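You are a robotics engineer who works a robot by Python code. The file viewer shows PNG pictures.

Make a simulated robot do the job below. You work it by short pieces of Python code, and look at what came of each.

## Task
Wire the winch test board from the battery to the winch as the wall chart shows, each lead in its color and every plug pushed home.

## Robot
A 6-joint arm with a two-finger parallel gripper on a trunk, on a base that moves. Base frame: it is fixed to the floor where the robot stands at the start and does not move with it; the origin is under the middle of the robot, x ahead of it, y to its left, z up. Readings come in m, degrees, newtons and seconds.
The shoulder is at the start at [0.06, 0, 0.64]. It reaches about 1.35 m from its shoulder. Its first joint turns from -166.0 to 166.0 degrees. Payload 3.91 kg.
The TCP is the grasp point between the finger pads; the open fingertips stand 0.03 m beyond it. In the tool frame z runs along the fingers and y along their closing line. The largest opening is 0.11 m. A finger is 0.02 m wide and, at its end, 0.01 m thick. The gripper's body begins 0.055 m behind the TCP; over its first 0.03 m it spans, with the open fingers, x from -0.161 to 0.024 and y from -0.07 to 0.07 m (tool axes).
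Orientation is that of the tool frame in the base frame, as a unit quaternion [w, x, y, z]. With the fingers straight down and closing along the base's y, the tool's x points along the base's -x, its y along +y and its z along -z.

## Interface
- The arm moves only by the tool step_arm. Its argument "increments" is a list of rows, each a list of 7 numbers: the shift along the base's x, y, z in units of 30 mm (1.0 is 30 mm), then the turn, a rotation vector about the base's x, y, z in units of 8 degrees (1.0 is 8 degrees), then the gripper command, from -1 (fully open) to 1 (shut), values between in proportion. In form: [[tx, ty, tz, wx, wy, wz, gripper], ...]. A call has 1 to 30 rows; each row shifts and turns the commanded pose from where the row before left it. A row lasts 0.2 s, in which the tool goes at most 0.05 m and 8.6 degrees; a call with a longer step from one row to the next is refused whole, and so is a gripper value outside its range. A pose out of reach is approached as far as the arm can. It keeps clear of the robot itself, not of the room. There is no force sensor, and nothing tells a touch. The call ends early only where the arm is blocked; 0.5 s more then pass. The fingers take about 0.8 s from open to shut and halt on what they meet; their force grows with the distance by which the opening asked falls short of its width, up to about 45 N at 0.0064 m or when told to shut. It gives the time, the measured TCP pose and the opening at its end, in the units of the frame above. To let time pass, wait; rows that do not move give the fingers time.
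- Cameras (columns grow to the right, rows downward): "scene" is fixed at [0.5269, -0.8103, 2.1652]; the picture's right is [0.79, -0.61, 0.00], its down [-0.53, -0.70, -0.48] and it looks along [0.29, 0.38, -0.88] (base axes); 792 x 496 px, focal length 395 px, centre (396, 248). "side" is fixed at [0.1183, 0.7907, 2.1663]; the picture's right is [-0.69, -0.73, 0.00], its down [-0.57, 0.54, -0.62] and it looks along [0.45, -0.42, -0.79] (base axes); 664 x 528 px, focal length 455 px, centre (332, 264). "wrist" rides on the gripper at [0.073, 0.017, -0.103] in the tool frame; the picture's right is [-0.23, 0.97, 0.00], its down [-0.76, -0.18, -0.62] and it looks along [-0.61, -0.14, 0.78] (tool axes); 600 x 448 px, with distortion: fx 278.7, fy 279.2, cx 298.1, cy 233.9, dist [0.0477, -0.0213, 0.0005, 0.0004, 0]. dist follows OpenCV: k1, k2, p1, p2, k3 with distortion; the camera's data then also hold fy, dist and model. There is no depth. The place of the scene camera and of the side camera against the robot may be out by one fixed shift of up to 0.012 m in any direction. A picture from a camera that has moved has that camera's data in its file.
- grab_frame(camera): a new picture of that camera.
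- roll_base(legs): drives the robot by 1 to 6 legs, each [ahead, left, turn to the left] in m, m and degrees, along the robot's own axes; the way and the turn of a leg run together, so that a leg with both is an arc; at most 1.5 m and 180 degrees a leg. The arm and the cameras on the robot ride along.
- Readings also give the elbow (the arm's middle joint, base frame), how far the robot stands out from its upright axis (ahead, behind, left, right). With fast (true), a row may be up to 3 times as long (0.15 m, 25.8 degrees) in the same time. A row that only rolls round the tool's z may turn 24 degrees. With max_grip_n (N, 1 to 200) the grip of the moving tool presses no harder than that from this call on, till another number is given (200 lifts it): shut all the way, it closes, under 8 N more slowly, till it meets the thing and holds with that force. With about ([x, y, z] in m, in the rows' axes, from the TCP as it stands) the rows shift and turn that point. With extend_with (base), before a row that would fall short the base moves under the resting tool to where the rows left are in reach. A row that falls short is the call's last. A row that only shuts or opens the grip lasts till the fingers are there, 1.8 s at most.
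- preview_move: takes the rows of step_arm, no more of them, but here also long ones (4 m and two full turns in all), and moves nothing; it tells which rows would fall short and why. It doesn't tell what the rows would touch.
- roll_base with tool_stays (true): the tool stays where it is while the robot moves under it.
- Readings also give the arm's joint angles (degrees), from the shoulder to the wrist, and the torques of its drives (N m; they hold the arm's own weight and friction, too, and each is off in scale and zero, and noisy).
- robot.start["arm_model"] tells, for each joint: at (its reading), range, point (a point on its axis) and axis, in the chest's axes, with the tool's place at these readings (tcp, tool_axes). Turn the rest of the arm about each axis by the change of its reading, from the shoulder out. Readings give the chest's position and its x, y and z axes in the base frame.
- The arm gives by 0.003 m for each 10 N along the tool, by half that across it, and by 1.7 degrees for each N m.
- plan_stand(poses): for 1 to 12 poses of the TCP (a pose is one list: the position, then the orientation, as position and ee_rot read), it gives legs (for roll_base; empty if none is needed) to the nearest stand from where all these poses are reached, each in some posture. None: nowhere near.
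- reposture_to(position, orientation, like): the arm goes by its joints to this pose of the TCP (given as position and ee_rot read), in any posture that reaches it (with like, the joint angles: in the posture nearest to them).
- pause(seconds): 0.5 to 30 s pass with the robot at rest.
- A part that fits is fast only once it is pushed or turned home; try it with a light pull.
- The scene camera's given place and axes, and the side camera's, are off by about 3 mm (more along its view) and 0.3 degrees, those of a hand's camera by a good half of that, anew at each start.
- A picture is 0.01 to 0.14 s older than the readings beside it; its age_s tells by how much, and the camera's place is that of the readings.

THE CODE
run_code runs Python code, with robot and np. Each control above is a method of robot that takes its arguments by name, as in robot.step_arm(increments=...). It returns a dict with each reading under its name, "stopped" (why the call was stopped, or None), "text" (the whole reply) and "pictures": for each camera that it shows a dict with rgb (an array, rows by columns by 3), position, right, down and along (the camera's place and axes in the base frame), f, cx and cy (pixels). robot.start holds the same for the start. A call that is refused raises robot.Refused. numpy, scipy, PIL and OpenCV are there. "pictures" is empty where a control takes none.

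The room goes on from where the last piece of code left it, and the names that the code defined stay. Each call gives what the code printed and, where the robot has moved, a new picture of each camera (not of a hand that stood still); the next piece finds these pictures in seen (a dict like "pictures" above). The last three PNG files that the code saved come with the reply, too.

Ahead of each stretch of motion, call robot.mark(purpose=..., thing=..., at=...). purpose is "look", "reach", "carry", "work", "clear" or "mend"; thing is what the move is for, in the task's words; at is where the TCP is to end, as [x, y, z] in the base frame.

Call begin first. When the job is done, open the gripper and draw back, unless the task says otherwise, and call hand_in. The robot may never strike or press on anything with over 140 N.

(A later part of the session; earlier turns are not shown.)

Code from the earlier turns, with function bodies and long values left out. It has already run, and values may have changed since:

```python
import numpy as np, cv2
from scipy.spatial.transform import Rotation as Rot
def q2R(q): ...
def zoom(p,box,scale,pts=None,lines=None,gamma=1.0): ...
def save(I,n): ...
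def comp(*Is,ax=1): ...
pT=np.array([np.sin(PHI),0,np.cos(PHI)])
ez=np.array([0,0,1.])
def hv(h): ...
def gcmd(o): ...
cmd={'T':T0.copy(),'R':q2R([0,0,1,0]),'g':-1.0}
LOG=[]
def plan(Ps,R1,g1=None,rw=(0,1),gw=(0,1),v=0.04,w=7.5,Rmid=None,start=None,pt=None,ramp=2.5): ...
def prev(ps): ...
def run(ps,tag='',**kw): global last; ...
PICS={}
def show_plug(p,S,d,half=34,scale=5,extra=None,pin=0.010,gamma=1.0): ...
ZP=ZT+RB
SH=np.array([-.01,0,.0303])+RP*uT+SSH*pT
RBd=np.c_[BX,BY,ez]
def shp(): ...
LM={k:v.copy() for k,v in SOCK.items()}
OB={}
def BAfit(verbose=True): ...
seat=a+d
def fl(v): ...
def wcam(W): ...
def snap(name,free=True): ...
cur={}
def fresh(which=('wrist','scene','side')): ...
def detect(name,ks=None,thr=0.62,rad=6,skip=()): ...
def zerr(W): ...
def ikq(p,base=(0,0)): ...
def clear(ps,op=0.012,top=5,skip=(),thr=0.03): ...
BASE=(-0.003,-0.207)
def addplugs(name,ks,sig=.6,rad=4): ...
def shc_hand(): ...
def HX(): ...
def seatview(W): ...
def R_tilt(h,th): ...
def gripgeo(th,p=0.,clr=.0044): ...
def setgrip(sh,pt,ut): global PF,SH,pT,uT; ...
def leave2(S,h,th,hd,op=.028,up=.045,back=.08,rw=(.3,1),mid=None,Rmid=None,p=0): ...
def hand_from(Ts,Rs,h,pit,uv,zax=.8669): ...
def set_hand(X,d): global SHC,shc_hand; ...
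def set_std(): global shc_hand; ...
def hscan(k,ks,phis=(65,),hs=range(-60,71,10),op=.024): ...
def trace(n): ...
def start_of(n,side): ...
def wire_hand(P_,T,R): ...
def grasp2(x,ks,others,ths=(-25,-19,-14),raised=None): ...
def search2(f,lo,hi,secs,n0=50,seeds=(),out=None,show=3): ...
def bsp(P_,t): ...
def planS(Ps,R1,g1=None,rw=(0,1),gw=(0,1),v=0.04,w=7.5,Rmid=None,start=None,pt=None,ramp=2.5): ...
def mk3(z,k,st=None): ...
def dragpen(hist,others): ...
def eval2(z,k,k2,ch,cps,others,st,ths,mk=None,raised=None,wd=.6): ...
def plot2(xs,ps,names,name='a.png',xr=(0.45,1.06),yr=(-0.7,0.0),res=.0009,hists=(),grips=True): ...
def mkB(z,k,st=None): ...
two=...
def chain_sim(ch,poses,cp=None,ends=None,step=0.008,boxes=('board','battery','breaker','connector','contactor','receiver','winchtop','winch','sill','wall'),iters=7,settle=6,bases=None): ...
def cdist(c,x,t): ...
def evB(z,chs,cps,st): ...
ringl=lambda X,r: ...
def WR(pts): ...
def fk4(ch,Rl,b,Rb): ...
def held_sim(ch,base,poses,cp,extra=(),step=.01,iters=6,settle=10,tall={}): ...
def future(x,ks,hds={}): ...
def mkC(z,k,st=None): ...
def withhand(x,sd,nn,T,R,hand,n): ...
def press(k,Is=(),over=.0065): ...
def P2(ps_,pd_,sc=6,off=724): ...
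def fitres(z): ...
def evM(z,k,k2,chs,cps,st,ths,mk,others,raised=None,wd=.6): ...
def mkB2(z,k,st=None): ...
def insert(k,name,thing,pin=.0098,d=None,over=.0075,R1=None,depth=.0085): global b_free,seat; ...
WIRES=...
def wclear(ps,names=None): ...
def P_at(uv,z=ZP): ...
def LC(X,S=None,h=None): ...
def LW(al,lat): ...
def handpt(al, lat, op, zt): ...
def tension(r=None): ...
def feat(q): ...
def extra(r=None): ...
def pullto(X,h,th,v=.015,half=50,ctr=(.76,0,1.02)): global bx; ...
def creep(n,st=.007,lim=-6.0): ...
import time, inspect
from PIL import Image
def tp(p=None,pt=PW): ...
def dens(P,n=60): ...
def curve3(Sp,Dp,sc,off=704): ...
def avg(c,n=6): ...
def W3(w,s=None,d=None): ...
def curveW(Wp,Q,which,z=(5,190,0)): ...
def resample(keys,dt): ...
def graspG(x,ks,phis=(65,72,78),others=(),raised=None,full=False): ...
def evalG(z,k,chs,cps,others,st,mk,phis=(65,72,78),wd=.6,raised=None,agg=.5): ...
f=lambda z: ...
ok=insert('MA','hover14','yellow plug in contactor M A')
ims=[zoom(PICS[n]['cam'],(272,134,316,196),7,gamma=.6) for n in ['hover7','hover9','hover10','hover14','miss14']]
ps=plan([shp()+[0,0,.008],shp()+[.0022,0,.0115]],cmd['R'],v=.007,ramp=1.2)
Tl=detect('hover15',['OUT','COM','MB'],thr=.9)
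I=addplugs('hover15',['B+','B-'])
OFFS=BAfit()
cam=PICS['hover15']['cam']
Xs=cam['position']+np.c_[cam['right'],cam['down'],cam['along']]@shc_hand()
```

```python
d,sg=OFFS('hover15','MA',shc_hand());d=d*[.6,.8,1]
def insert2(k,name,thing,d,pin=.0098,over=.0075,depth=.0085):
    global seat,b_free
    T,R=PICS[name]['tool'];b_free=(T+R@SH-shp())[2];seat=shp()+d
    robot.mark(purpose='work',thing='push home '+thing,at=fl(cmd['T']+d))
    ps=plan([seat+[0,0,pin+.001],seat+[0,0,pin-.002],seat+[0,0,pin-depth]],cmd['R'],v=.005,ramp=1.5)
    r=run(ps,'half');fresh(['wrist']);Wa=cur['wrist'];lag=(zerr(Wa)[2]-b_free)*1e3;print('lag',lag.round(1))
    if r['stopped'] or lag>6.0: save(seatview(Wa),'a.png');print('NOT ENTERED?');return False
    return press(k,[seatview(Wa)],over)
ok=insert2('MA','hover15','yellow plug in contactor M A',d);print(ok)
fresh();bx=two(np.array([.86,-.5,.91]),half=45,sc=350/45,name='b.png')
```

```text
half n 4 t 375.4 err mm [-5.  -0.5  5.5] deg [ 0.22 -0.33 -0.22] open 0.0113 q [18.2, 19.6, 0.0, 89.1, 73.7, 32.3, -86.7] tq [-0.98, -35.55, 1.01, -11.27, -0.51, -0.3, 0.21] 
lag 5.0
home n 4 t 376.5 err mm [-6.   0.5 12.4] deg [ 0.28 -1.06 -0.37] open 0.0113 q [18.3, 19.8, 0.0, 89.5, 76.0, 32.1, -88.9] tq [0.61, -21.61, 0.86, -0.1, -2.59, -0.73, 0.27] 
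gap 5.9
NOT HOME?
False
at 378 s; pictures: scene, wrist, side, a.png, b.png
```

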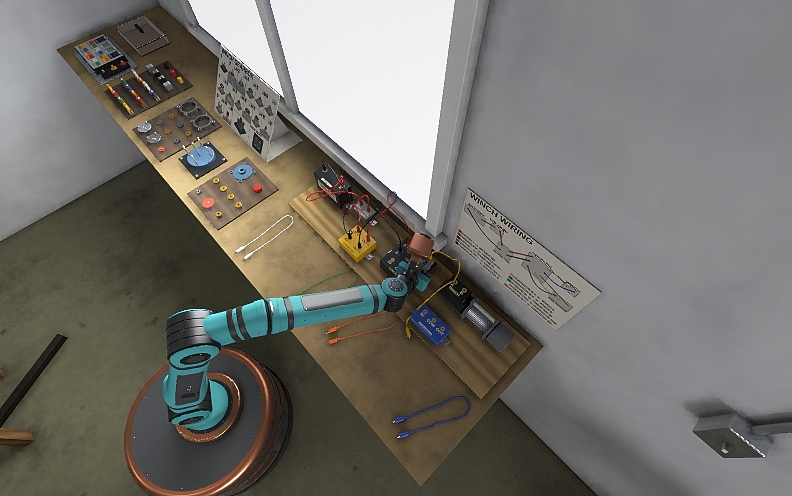

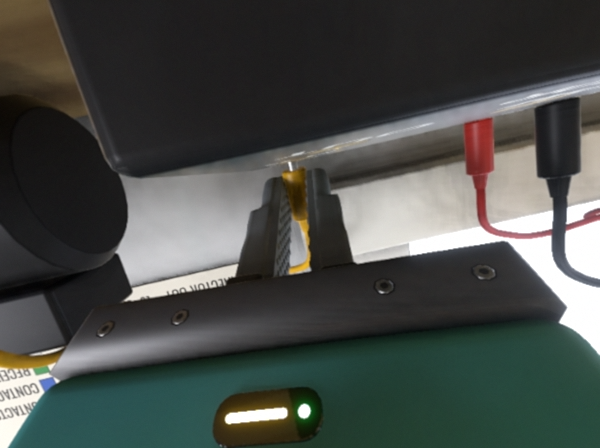

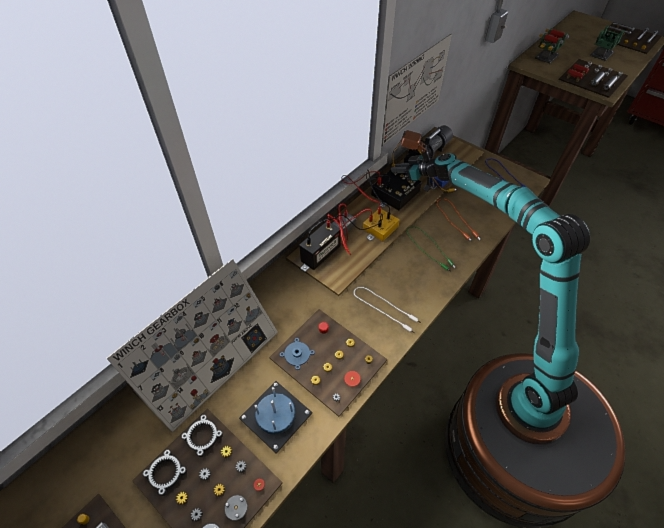

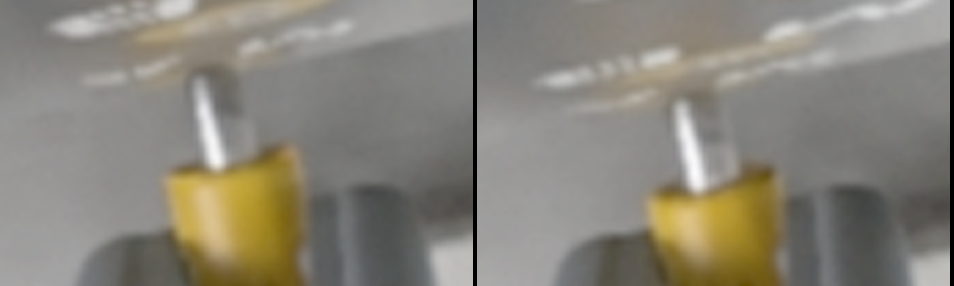

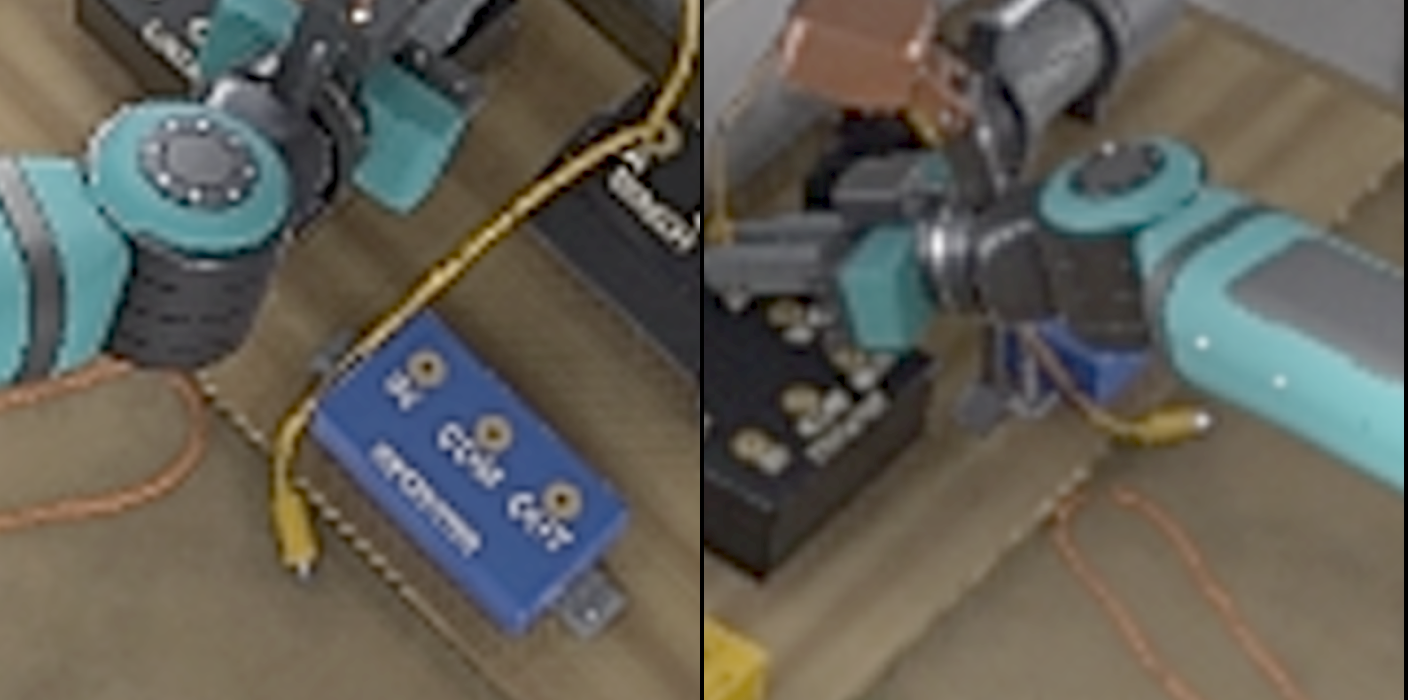

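```python
W=snap('stuck15',free=False);I=addplugs('stuck15',['B+','B-']);OFFS=BAfit();print([x*1e3 for x in OFFS('stuck15','MA',shc_hand())])
def sz(n):
    A=zoom(PICS[n]['cam'],(275,140,311,182),10,gamma=.55);cv2.putText(A,n,(4,16),0,.6,(255,0,255),1);return A
save(comp(comp(*[sz(n) for n in ['hover14','miss14','hover15','stuck15']]),comp(*[sz(n) for n in ['hover10','half1','seat9','hover12']]),ax=0),'a.png')
for L in LOG:
    if L['tag'] in('half','home','pull'):
        r=L['r'];print(L['tag'],r['time_s'],((np.array(r['position'])-L['cmd']['T'])*1e3).round(1),r['joint torques'][1],r['joint torques'][3],extra(r)[0])
```

```text
stuck15 B+ 1.57 [2.9 5.5]
stuck15 B- 1.79 [4.6 4.7]
BA rms 0.88 mount [ 1.1  0.  -4.1 -1.7 -3.4 -2.2] cb [-1.9  1.4  0.5] ep [ 0.8  0.1 -1.4] bad [(('stuck15', 'B+'), [-0.2, -4.2])]
[array([-1.4944, -0.0531,  0.0115]), array([0.5653, 0.3747, 0.2011])]
Traceback (most recent call last):
  File "code226", line 4, in <module>
    save(comp(comp(*[sz(n) for n in ['hover14','miss14','hover15','stuck15']]),comp(*[sz(n) for n in ['hover10','half1','seat9','hover12']]),ax=0),'a.png')
                                                                                      ~~^^^
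  File "code226", line 3, in sz
    A=zoom(PICS[n]['cam'],(275,140,311,182),10,gamma=.55);cv2.putText(A,n,(4,16),0,.6,(255,0,255),1);return A
           ~~~~~~~^^^^^^^
KeyError: 'cam'
at 378 s; pictures: none, as the robot has not moved
```

```python
def sz(n):
    A=zoom(PICS[n].get('cam',PICS[n]['wrist']),(275,140,311,182),10,gamma=.55);cv2.putText(A,n,(4,16),0,.6,(255,0,255),1);return A
save(comp(comp(*[sz(n) for n in ['hover14','miss14','hover15','stuck15']]),comp(*[sz(n) for n in ['hover10','half1','seat9','hover12']]),ax=0),'a.png')
for L in LOG:
    if L['tag'] in('half','home','pull'):
        r=L['r'];print(L['tag'],r['time_s'],((np.array(r['position'])-L['cmd']['T'])*1e3).round(1),r['joint torques'][1],r['joint torques'][3],extra(r)[0])
r=robot.grab_frame(camera='wrist');print(r['text'][:900]);print(zerr(r['pictures']['wrist'])*1e3,b_free)
save(zoom(r['pictures']['wrist'],(230,120,360,270),7,gamma=.6),'b.png')
```

```text
half 29.2 [-2.3  2.6  2.8] -36.06 -17.31 [4.52 2.88]
home 30.4 [-1.8  1.8  5.6] -31.1 -12.94 [9.65 7.22]
pull 31.2 [-0.3  1.8 -1.5] -47.44 -24.92 [-6.73 -4.75]
half 49.3 [-0.7  1.7  3.5] -35.15 -13.59 [7.95 6.03]
home 50.2 [-1.   1.2  6.3] -29.27 -8.36 [13.85 11.25]
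pull 51.1 [-0.5  1.4 -1.3] -45.43 -18.05 [-2.45  1.57]
half 72.6 [-0.7  2.   3.3] -33.05 -14.0 [7.65 6.22]
home 73.6 [-1.   3.3  7.4] -29.37 -10.16 [11.43 10.04]
pull 74.5 [-0.5  3.2 -0.2] -44.18 -21.41 [-3.42 -1.2 ]
home 75.7 [-1.   3.3 10.3] -25.97 -8.61 [14.83 11.59]
half 131.7 [-3.2  1.4  2.8] -26.64 -14.3 [6.96 5.36]
home 132.6 [-4.5  2.   8.2] -18.52 -8.38 [15.27 11.25]
pull 133.5 [-2.2 -0.2  0.4] -37.27 -23.74 [-3.49 -4.09]
half 145.6 [-1.5  2.7  2.7] -35.79 -12.36 [8.61 7.8 ]
home 146.6 [-1.9  1.9  7.4] -28.73 -6.32 [15.77 13.82]
pull 147.6 [-1.6  3.3 -1.8] -47.52 -20.7 [-3.04 -0.55]
half 179.8 [-3.6  2.1  3.8] -42.3 -14.86 [4.56 4.66]
home 180.7 [-2.5 -0.3  6.8] -33.54 -8.92 [13.42 10.58]
pull 181.6 [-3.  -0.1 -2.5] -53.69 -23.79 [-6.75 -4.27]
half 195.1 [-3.6  2.7  4.5] -34.11 -12.84 [11.1   7.46]
home 196.0 [-4.1  1.7 10.7] -26.34 -5.28 [18.86 15.  ]
pull 197.0 [-3.3  1.3  0. ] -42.13 -17.44 [3.03 2.85]
pull 197.7 [-3.1  1.3 -2.3] -47.68 -21.44 [-2.49 -1.15]
half 216.4 [-1.9  2.2  1.7] -36.9 -13.57 [6.77 5.78]
home 217.3 [-1.3  2.2  6.2] -30.4 -9.26 [13.38 10.07]
pull 218.2 [-0.8  2.5 -3.1] -48.01 -21.73 [-4.28 -2.39]
half 230.8 [-2.4  2.9  3.2] -35.02 -14.96 [6.43 5.21]
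home 231.7 [-2.3  2.4  6. ] -28.48 -8.21 [13.07 11.94]
pull 232.6 [-0.7  2.1 -2.8] -44.78 -22.27 [-3.17 -2.11]
half 373.3 [-4.9 -0.7  7.8] -34.37 -9.77 [13.75 10.59]
half 375.4 [-5.  -0.5  5.5] -35.55 -11.27 [12.77  9.09]
home 376.5 [-6.   0.5 12.4] -21.61 -0.1 [26.84 20.25]
taken
[-3.8344  0.8581 10.2784] 0.0005303092002933996
at 378 s; pictures: a.png, b.png
```

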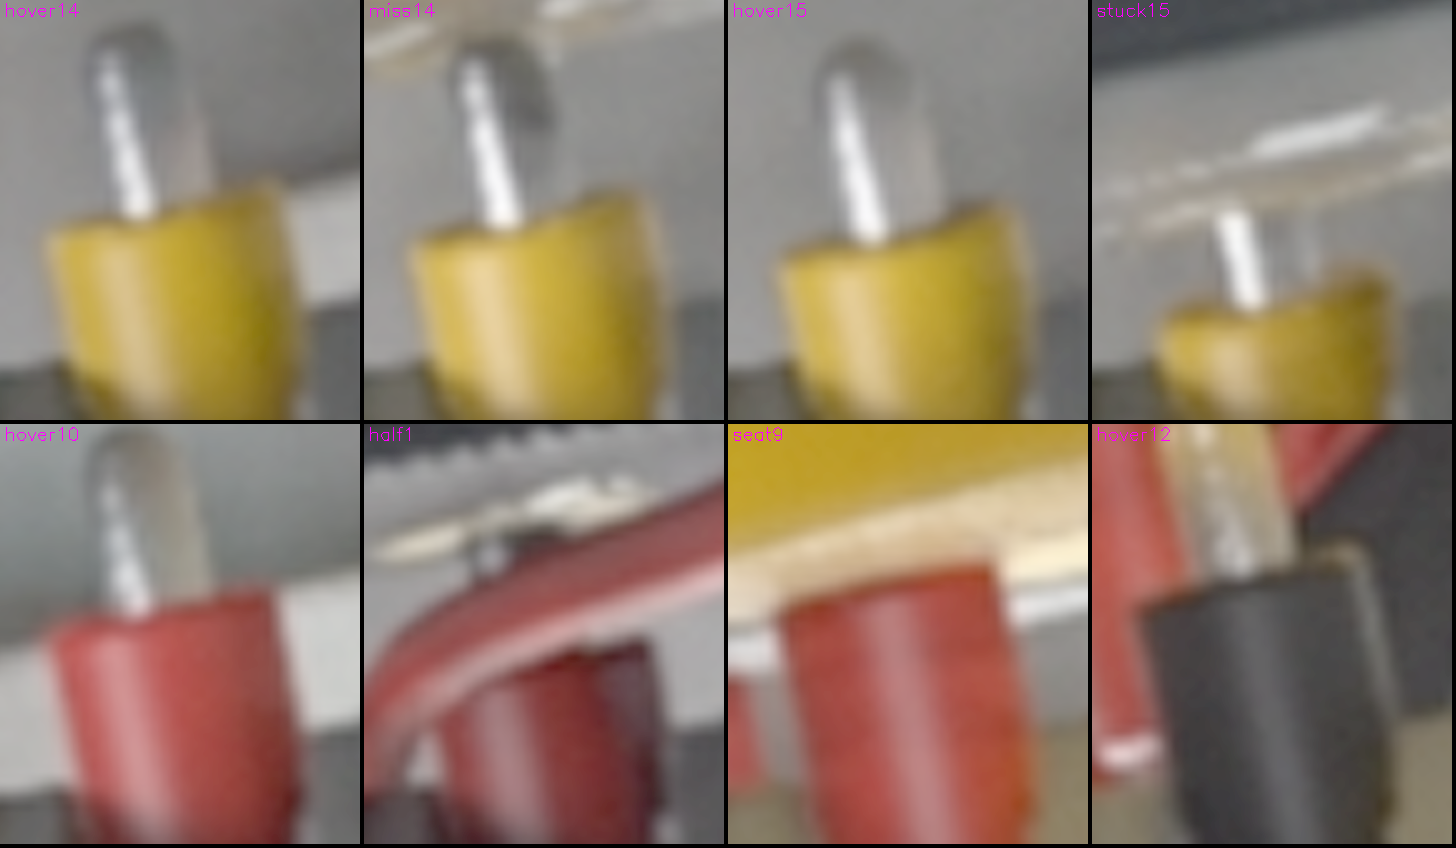

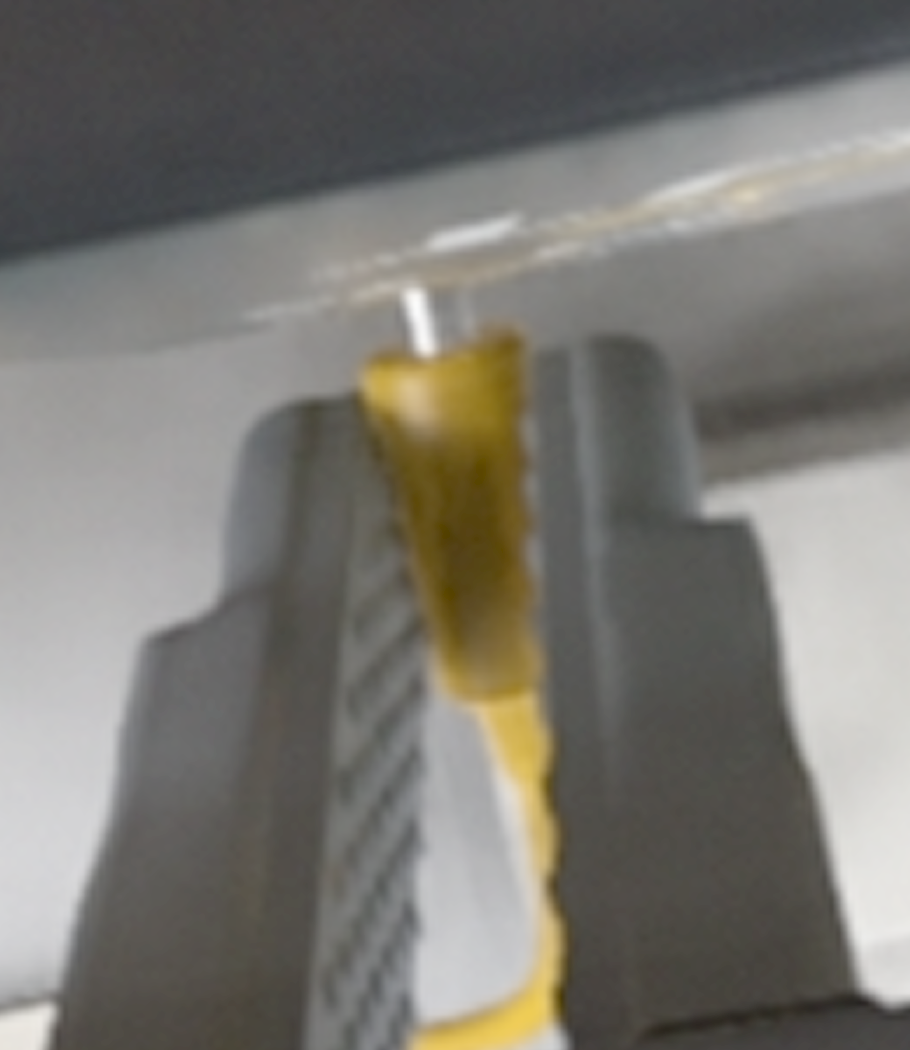

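```python
last=robot.pause(seconds=.5);r=last
print(((np.array(r['position'])-cmd['T'])*1e3).round(1),np.degrees(Rot.from_matrix(q2R(r['ee_rot'])@cmd['R'].T).as_rotvec()).round(2),r['joint torques'],extra(r),r['opening'])
for k in [k for k in OB if k[0]=='stuck15']: del OB[k]
fresh();W=snap('stuck15',free=False);I=addplugs('stuck15',['B+','B-'],rad=7);OFFS=BAfit();print([x*1e3 for x in OFFS('stuck15','MA',shc_hand())])
I=addplugs('stuck15',['B+','B-'],rad=3);OFFS=BAfit();print([x*1e3 for x in OFFS('stuck15','MA',shc_hand())])
cam=PICS['stuck15']['cam'];T,R=PICS['stuck15']['tool'];print(R@pT)
# contactor's front-right top corner as a close landmark
for n in ['miss14','hover15','stuck15']: print(n,(PICS[n]['tool'][0]*1e3).round(1),(PICS[n]['cam']['position']*1e3).round(1),(PICS[n]['cmd']['T']*1e3).round(1))
save(comp(sz('stuck15'),I),'a.png');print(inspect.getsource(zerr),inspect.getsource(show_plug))
```

```text
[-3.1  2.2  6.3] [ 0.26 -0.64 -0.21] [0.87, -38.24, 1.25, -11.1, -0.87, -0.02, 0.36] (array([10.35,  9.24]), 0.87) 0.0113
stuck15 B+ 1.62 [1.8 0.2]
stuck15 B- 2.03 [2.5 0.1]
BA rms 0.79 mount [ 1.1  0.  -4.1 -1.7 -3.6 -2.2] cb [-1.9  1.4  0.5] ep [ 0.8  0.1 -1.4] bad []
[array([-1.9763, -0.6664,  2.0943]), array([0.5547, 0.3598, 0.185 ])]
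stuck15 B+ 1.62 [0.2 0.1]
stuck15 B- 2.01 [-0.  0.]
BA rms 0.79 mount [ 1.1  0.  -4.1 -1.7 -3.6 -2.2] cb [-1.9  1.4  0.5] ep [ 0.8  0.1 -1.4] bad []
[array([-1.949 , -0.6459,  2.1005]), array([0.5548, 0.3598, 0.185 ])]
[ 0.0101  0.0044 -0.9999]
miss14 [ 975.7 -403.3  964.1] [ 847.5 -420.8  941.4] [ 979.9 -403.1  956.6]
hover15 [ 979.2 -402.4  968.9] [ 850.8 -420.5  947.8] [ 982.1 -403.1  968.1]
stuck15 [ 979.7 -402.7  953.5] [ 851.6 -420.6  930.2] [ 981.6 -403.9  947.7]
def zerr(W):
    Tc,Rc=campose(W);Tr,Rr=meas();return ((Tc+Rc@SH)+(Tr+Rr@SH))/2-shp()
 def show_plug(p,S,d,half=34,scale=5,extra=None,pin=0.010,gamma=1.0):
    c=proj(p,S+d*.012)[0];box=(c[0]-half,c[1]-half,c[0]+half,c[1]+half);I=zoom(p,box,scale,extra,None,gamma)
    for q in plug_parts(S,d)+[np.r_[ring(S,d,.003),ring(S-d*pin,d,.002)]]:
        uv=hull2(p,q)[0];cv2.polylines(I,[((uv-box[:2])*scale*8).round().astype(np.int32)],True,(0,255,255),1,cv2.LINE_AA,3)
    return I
at 378 s; pictures: scene, wrist, side, a.png
```

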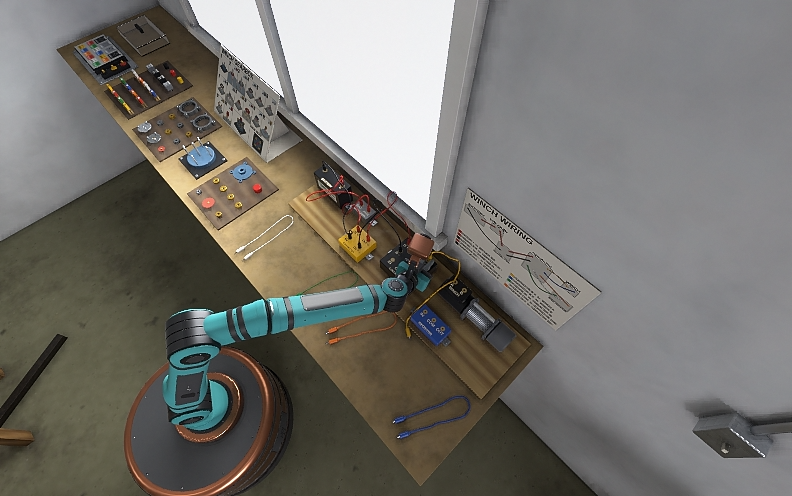

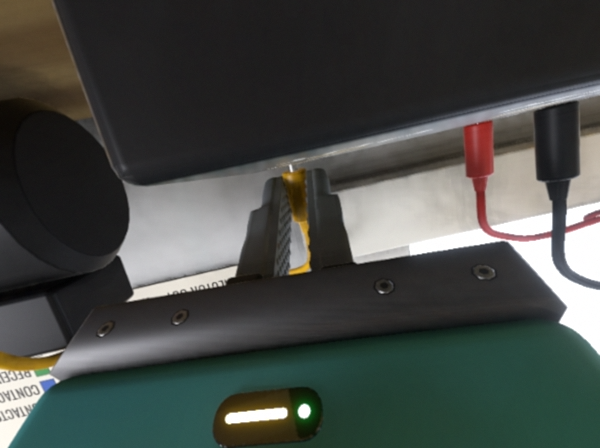

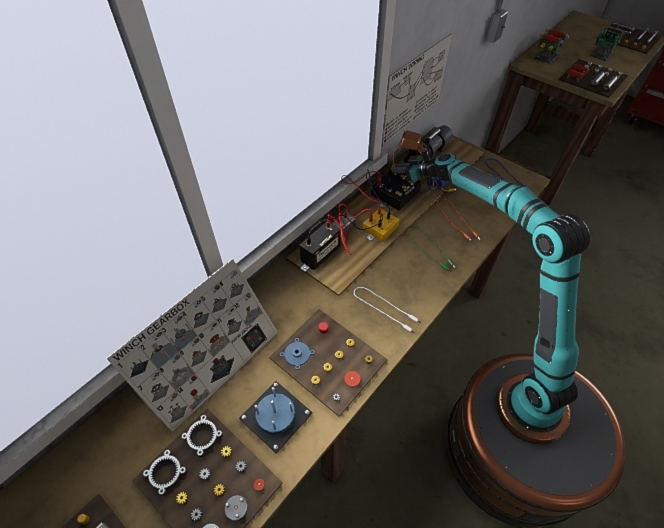

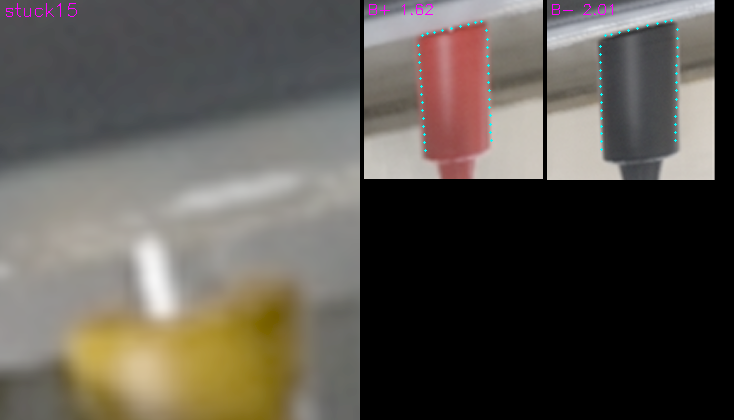

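```python
T0=cmd['T'].copy();R0c=cmd['R'];g1=gcmd(.016)
ps=[{'T':T0+[0,0,.003],'R':R0c,'g':1.},{'T':T0+[-.0003,0,.0055],'R':R0c,'g':1.},{'T':T0+[-.0003,0,.0055],'R':R0c,'g':g1},{'T':T0+[-.0006,0,.0085],'R':R0c,'g':g1},{'T':T0+[-.0009,0,.0115],'R':R0c,'g':g1},{'T':T0+[-.0009,0,.0115],'R':R0c,'g':g1},{'T':T0+[-.0009,0,.0115],'R':R0c,'g':1.}]
robot.mark(purpose='mend',thing='regrip of the yellow plug in contactor M A',at=fl(ps[-1]['T']))
run(ps,'regrip');fresh();W=snap('regrip15',free=False);I=addplugs('regrip15',['B+','B-'],rad=5);OFFS=BAfit();print([x*1e3 for x in OFFS('regrip15','MA',shc_hand())],extra())
save(comp(sz('regrip15'),zoom(PICS['regrip15']['cam'],(250,130,340,235),4,gamma=.6),I),'a.png')
```

```text
regrip n 7 t 380.3 err mm [-5.1  1.   0.7] deg [ 0.21  0.34 -0.57] open 0.0112 q [18.2, 19.5, 0.0, 89.3, 72.6, 32.3, -85.6] tq [-2.67, -48.43, 1.19, -19.71, 0.87, 0.65, 0.45] 
regrip15 B+ 1.55 [-0.4  1.4]
regrip15 B- 1.88 [-0.2  2.3]
BA rms 0.79 mount [ 1.1  0.  -4.1 -1.6 -3.6 -2.3] cb [-1.9  1.4  0.5] ep [ 0.8  0.1 -1.4] bad []
[array([ 1.3386,  0.2515, -3.9232]), array([0.5575, 0.3569, 0.1873])] (array([-0.24,  0.64]), -2.67)
at 380 s; pictures: scene, wrist, side, a.png
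```

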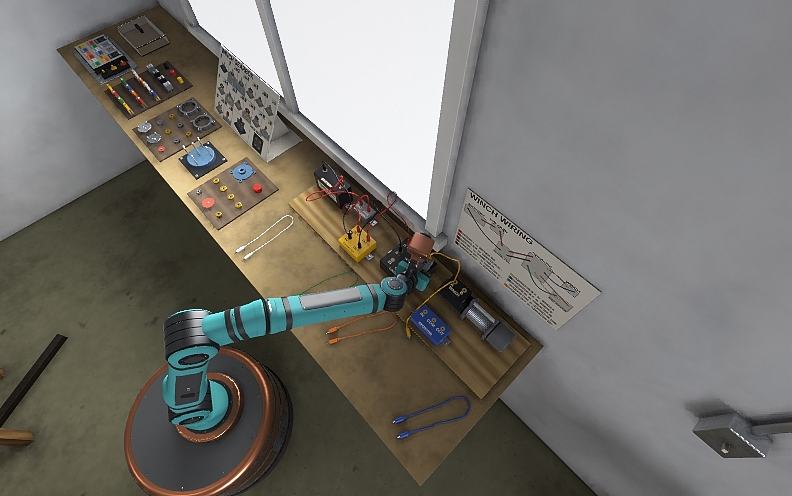

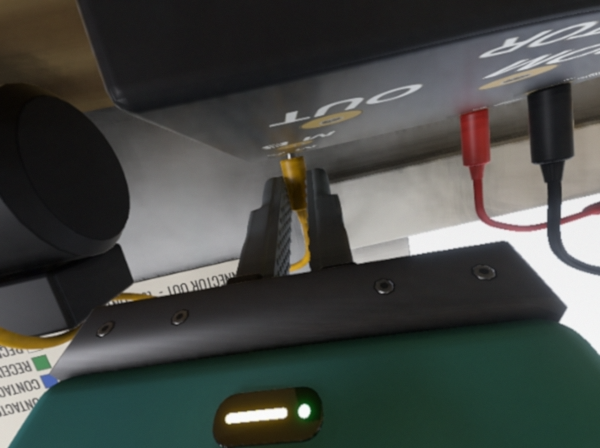

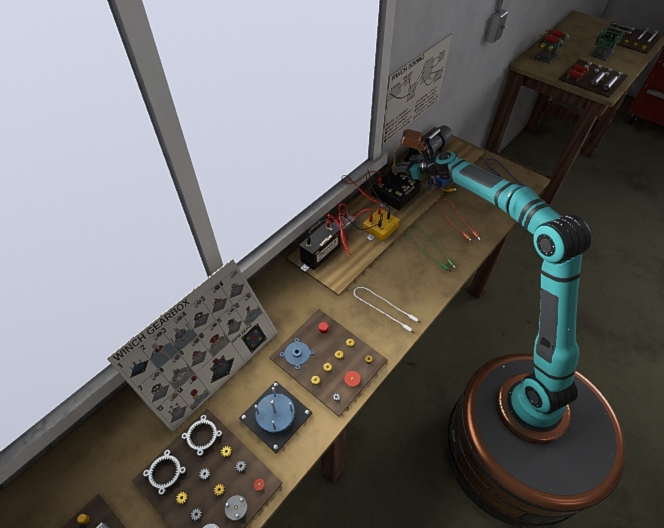

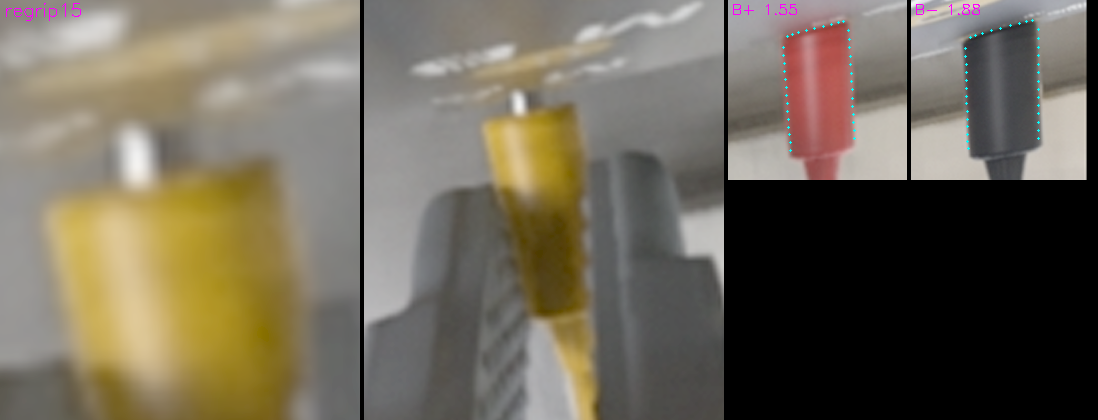

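```python
T,R=PICS['regrip15']['tool'];b_free=(T+R@SH-shp())[2];seat=shp()+[0,-.0004,-.0032]
robot.mark(purpose='work',thing='push home yellow plug in contactor M A',at=fl(cmd['T']+[0,0,-.0032]))
ok=press('MA',[],.008);print(ok,[extra(L['r'])[0] for L in LOG[-2:]])
fresh();bx=two(np.array([.86,-.5,.91]),half=45,sc=350/45,name='b.png')
```

```text
home n 5 t 381.3 err mm [-3.7  0.8  8.2] deg [ 0.53 -0.54 -0.45] open 0.0112 q [18.3, 19.8, 0.0, 89.7, 75.1, 32.3, -88.1] tq [-2.16, -31.78, 0.83, -9.99, -0.8, 0.08, 0.37] 
gap -0.1
pull n 4 t 382.2 err mm [-4.3  1.6 -2.6] deg [ 0.19  1.02 -0.25] open 0.0113 q [18.2, 19.7, 0.0, 89.1, 71.5, 32.5, -84.5] tq [-2.99, -50.43, 0.64, -24.59, 2.05, -0.9, 0.01] 
gap in pull -0.4
True [array([16.63, 10.35]), array([-2.04, -4.24])]
at 382 s; pictures: scene, wrist, side, a.png, b.png
```

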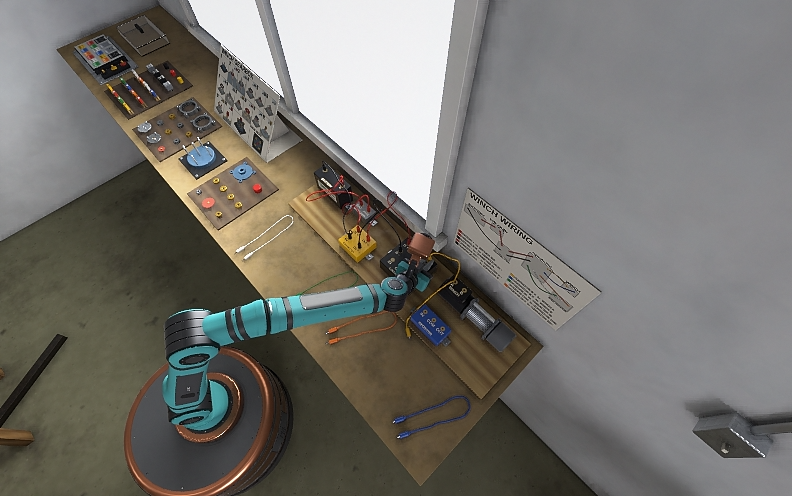

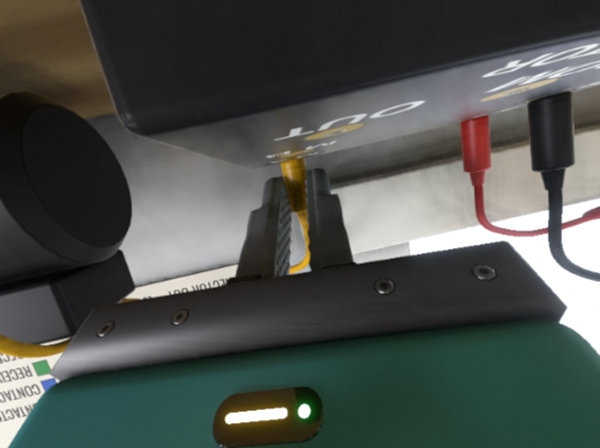

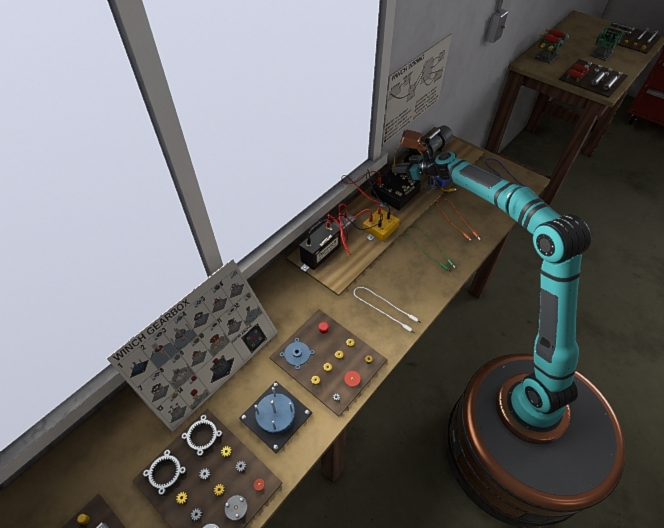

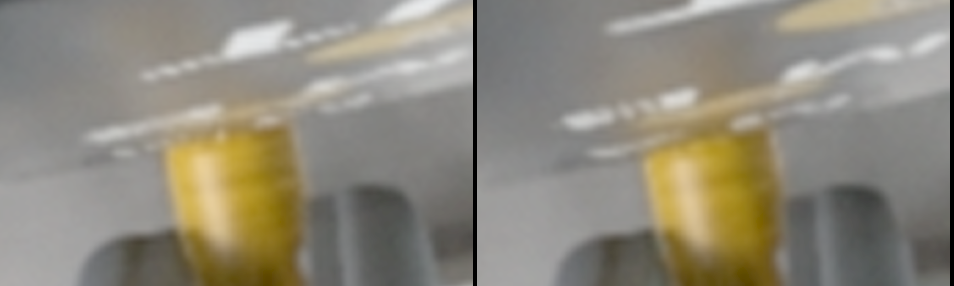

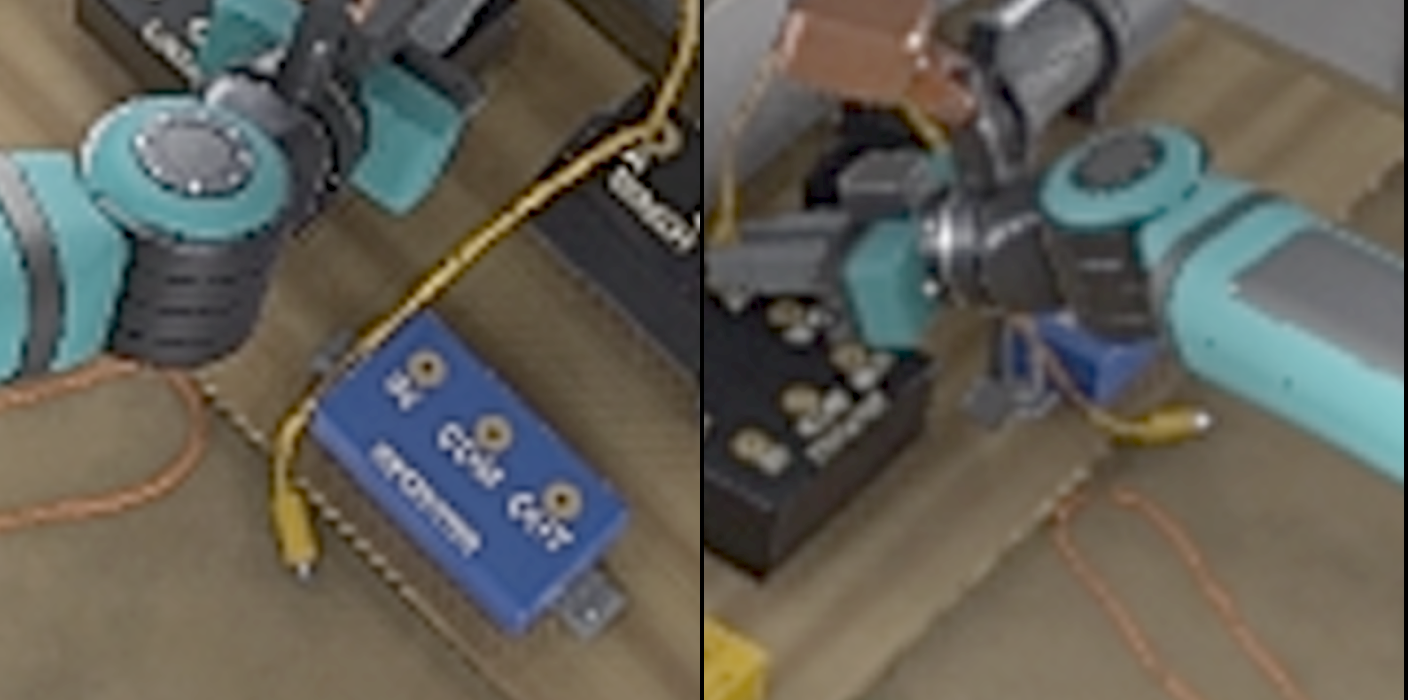

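```python
bx=two(np.array([.81,-.53,.875]),half=16,sc=350/16,name='a.png')
bxz=bx
```

```text
at 382 s; pictures: a.png
```

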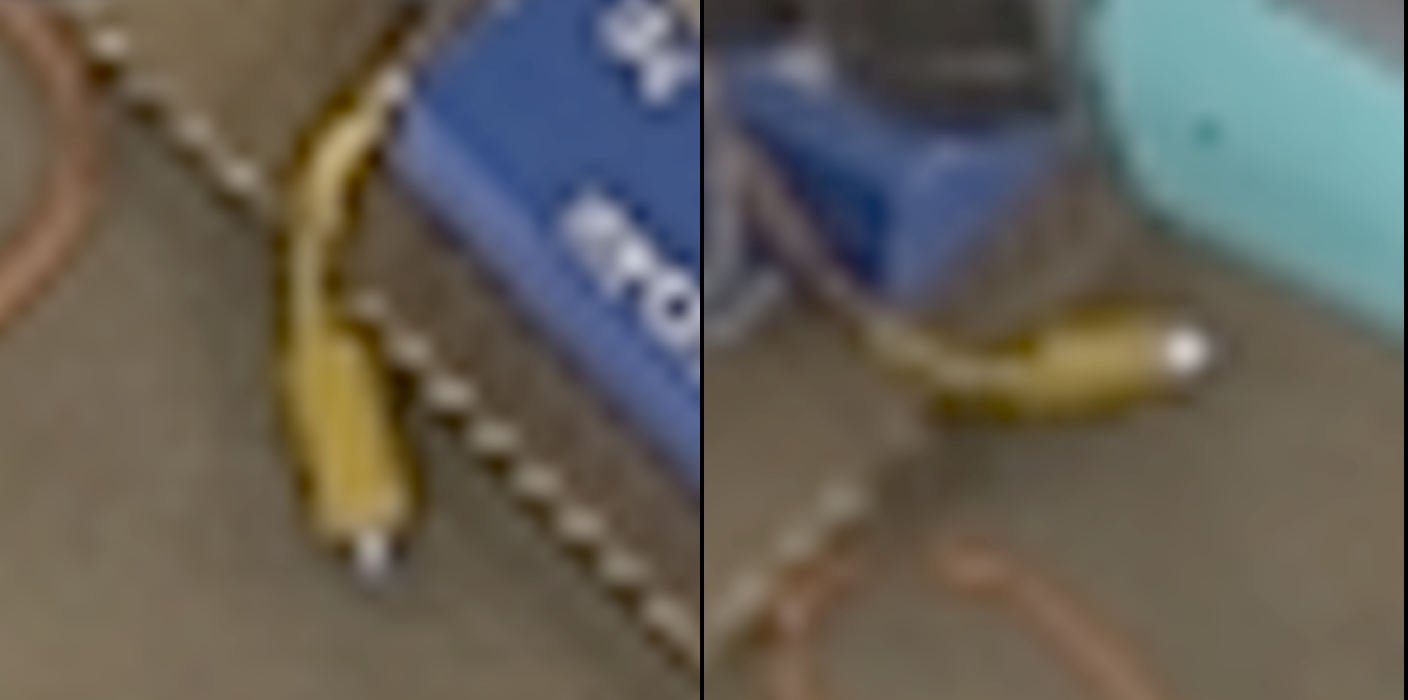

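```python
s_=350/16
A_=P2((368,520),(1155,355),s_,704);B_=P2((325,345),(1015,375),s_,704);Pn=P2((373,555),(1185,350),s_,704)
print(A_,B_,Pn);d_=B_[0]-A_[0];print(np.linalg.norm(d_),np.degrees(np.arctan2(d_[1],d_[0])),np.degrees(np.arcsin(d_[2]/np.linalg.norm(d_))),A_[0]@RBd,B_[0]@RBd)
print(curve3([(305,290),(312,210),(345,135),(400,80)],[(1000,375),(940,365),(880,335),(830,295),(780,220),(740,160)],s_).round(4))
edge=np.array([[.758,v,.868] for v in(-.7,-.5)])@RBd.T
bx=two(np.array([.81,-.53,.875]),half=16,sc=s_,name='a.png',lines=[edge,edge-[0,0,.008]])
bx=two(np.array([.93,-.47,.95]),half=45,sc=350/45,name='b.png')
Image.fromarray(cur['wrist']['rgb'][::-1,::-1]).resize((900,672),Image.LANCZOS).save('c.png')
```

```text
(array([ 0.797 , -0.5492,  0.8695]), [0.4, 0.4]) (array([ 0.8095, -0.5237,  0.8712]), [1.7, 1.7]) (array([ 0.7939, -0.554 ,  0.8699]), [0.2, 0.2])
0.028444959256914332 63.83357259960826 3.4355242002563187 [ 0.7369 -0.6275  0.8695] [ 0.7519 -0.6035  0.8712]
[[ 0.8101 -0.5165  0.8763  0.4   ]
 [ 0.8178 -0.508   0.8792  0.    ]
 [ 0.8284 -0.5025  0.8827  0.    ]
 [ 0.8399 -0.5014  0.8853  0.1   ]]
at 382 s; pictures: a.png, b.png, c.png
```

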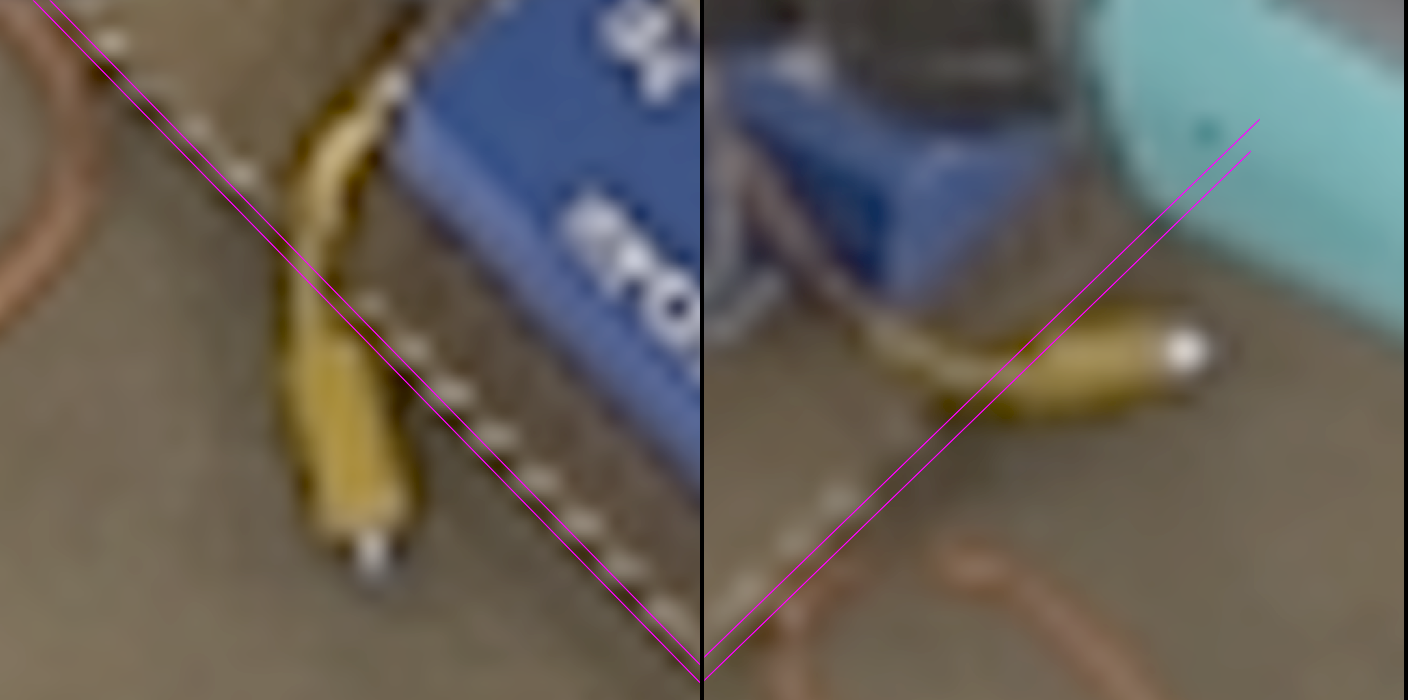

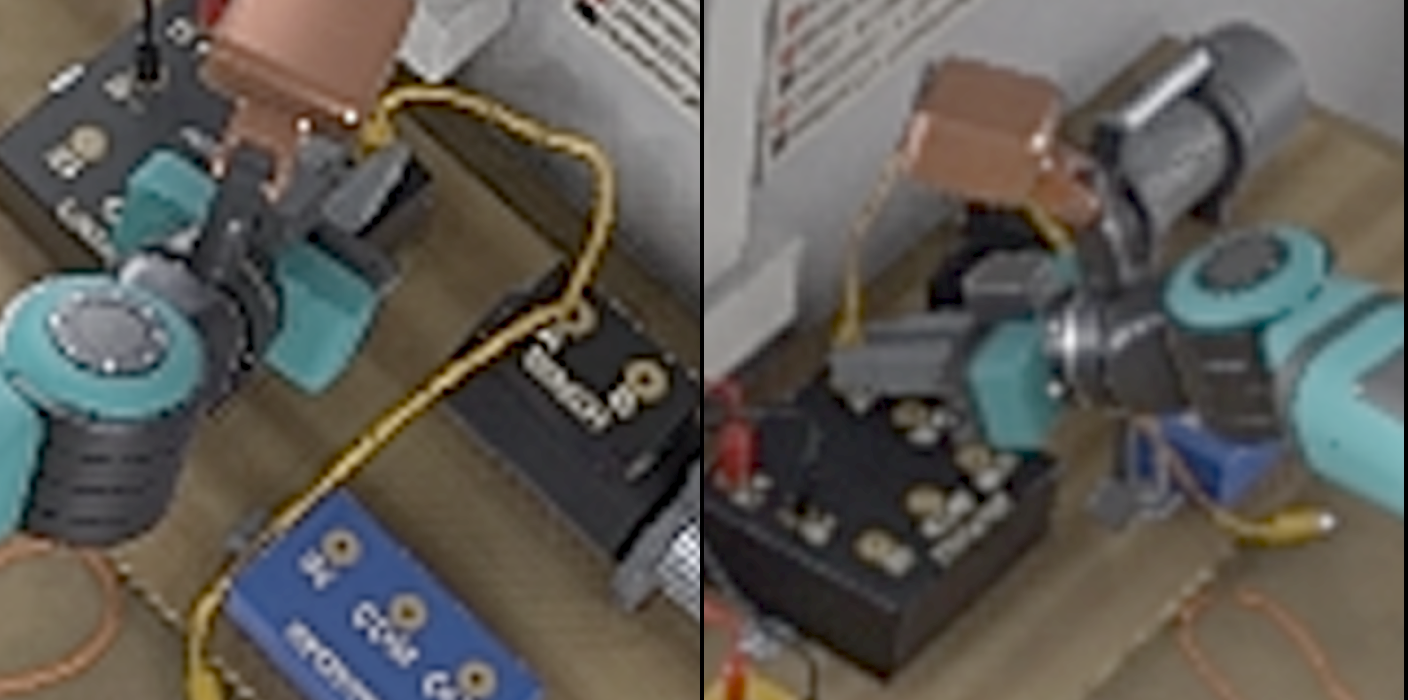

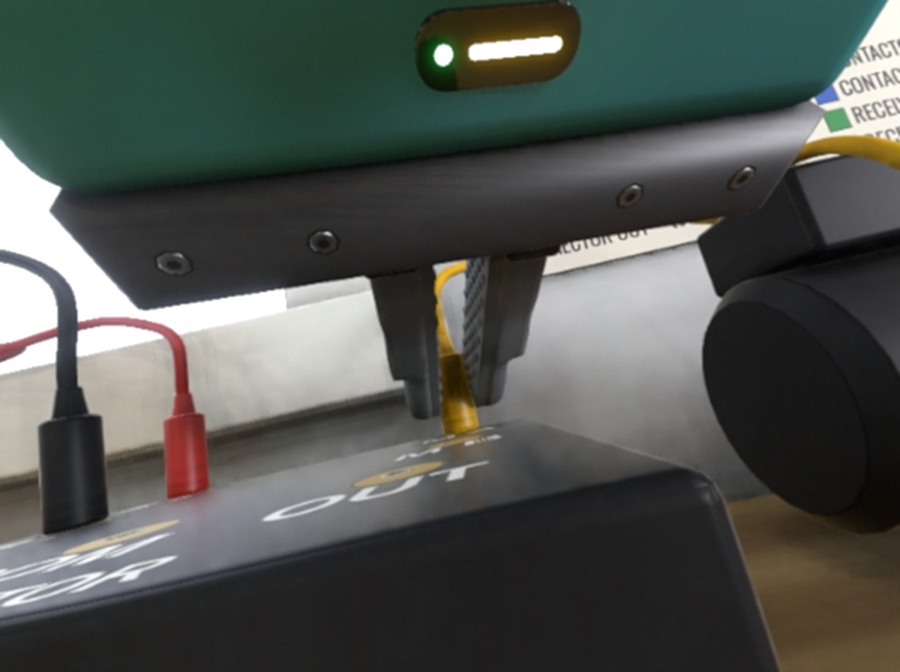

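```python
s_=350/45
Wc,Tw,Rw=wcam(cur['wrist'])
YW=np.array([LM['MA']+[0,0,.036],[1.003,-.398,1.0],[1.012,-.42,1.03],[1.03,-.47,1.03],[1.035,-.505,1.01],[1.0,-.515,.995],[.95,-.51,.965],[.90,-.505,.92],[.84,-.501,.885],[.818,-.508,.879],[.81,-.5165,.875]])
bx=two(np.array([.93,-.47,.95]),half=45,sc=s_,name='b.png',lines=[YW])
WIRES['y']=dens(YW);WIRES.pop('yU',0);WIRES.pop('yL',0)
S2=np.array([.797,-.549,.868]);lf=np.cross(ez,hv(76))
for hh,th in [(64,-14),(70,-14),(76,-14),(76,-19),(82,-14)]:
    R=R_tilt(hh,th);c_=S2+hv(64)*.013;Sg=c_-hv(hh)*.013+np.cross(ez,hv(hh))*.009;Sg[2]=ZP
    p={'T':Sg-R@gripgeo(th)[0],'R':R,'g':0};print(hh,th,clear([p],.024,5),ikq(p,BASE),wclear([p]))
c_=S2+hv(64)*.013;Sg=c_-hv(76)*.013+lf*.002;Sg[2]=ZP
p0,ps,fin=leave2(Sg,76,-14,16,op=.024,rw=(.25,1),up=.04)
print(len(ps),clear(ps[1:],.024),wclear(ps),prev(p0+ps+fin),[ikq(p,BASE)[1] for p in ps])
```

```text
64 -14 [(('housing', 'contactor'), -11, 0), (('fingers', 'board'), -2, 0), (('fingers', 'receiver'), -2, 0), (('fingers', 'table'), -1, 0), (('body', 'receiver'), 29, 0)] (27, 83, np.float64(0.926)) {'y': (37, 0)}
70 -14 [(('housing', 'contactor'), -6, 0), (('fingers', 'receiver'), -2, 0), (('fingers', 'board'), -2, 0), (('fingers', 'table'), -1, 0), (('body', 'receiver'), 29, 0)] (26, 81, np.float64(0.921)) {'y': (36, 0)}
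76 -14 [(('fingers', 'receiver'), -2, 0), (('fingers', 'board'), -1, 0), (('fingers', 'table'), -1, 0), (('housing', 'contactor'), 8, 0), (('body', 'receiver'), 29, 0)] (25, 80, np.float64(0.916)) {'y': (37, 0)}
76 -19 [(('fingers', 'receiver'), -4, 0), (('fingers', 'board'), -1, 0), (('fingers', 'table'), -1, 0), (('housing', 'contactor'), 7, 0), (('body', 'receiver'), 25, 0)] (25, 79, np.float64(0.911)) {'y': (33, 0)}
82 -14 [(('fingers', 'receiver'), -2, 0), (('fingers', 'table'), -1, 0), (('fingers', 'board'), 0, 0), (('housing', 'contactor'), 26, 0), (('body', 'receiver'), 29, 0)] (25, 78, np.float64(0.91)) {'y': (39, 0)}
18 [(('fingers', 'receiver'), 6, 16), (('fingers', 'plug MA'), 15, 0), (('fingers', 'contactor'), 16, 0), (('housing', 'contactor'), 28, 16)] {'y': (34, 0)} every row is in reach [34, 35, 37, 41, 47, 52, 57, 62, 67, 71, 75, 78, 81, 83, 85, 85, 85, 84]
at 382 s; pictures: scene, wrist, side, b.png
```

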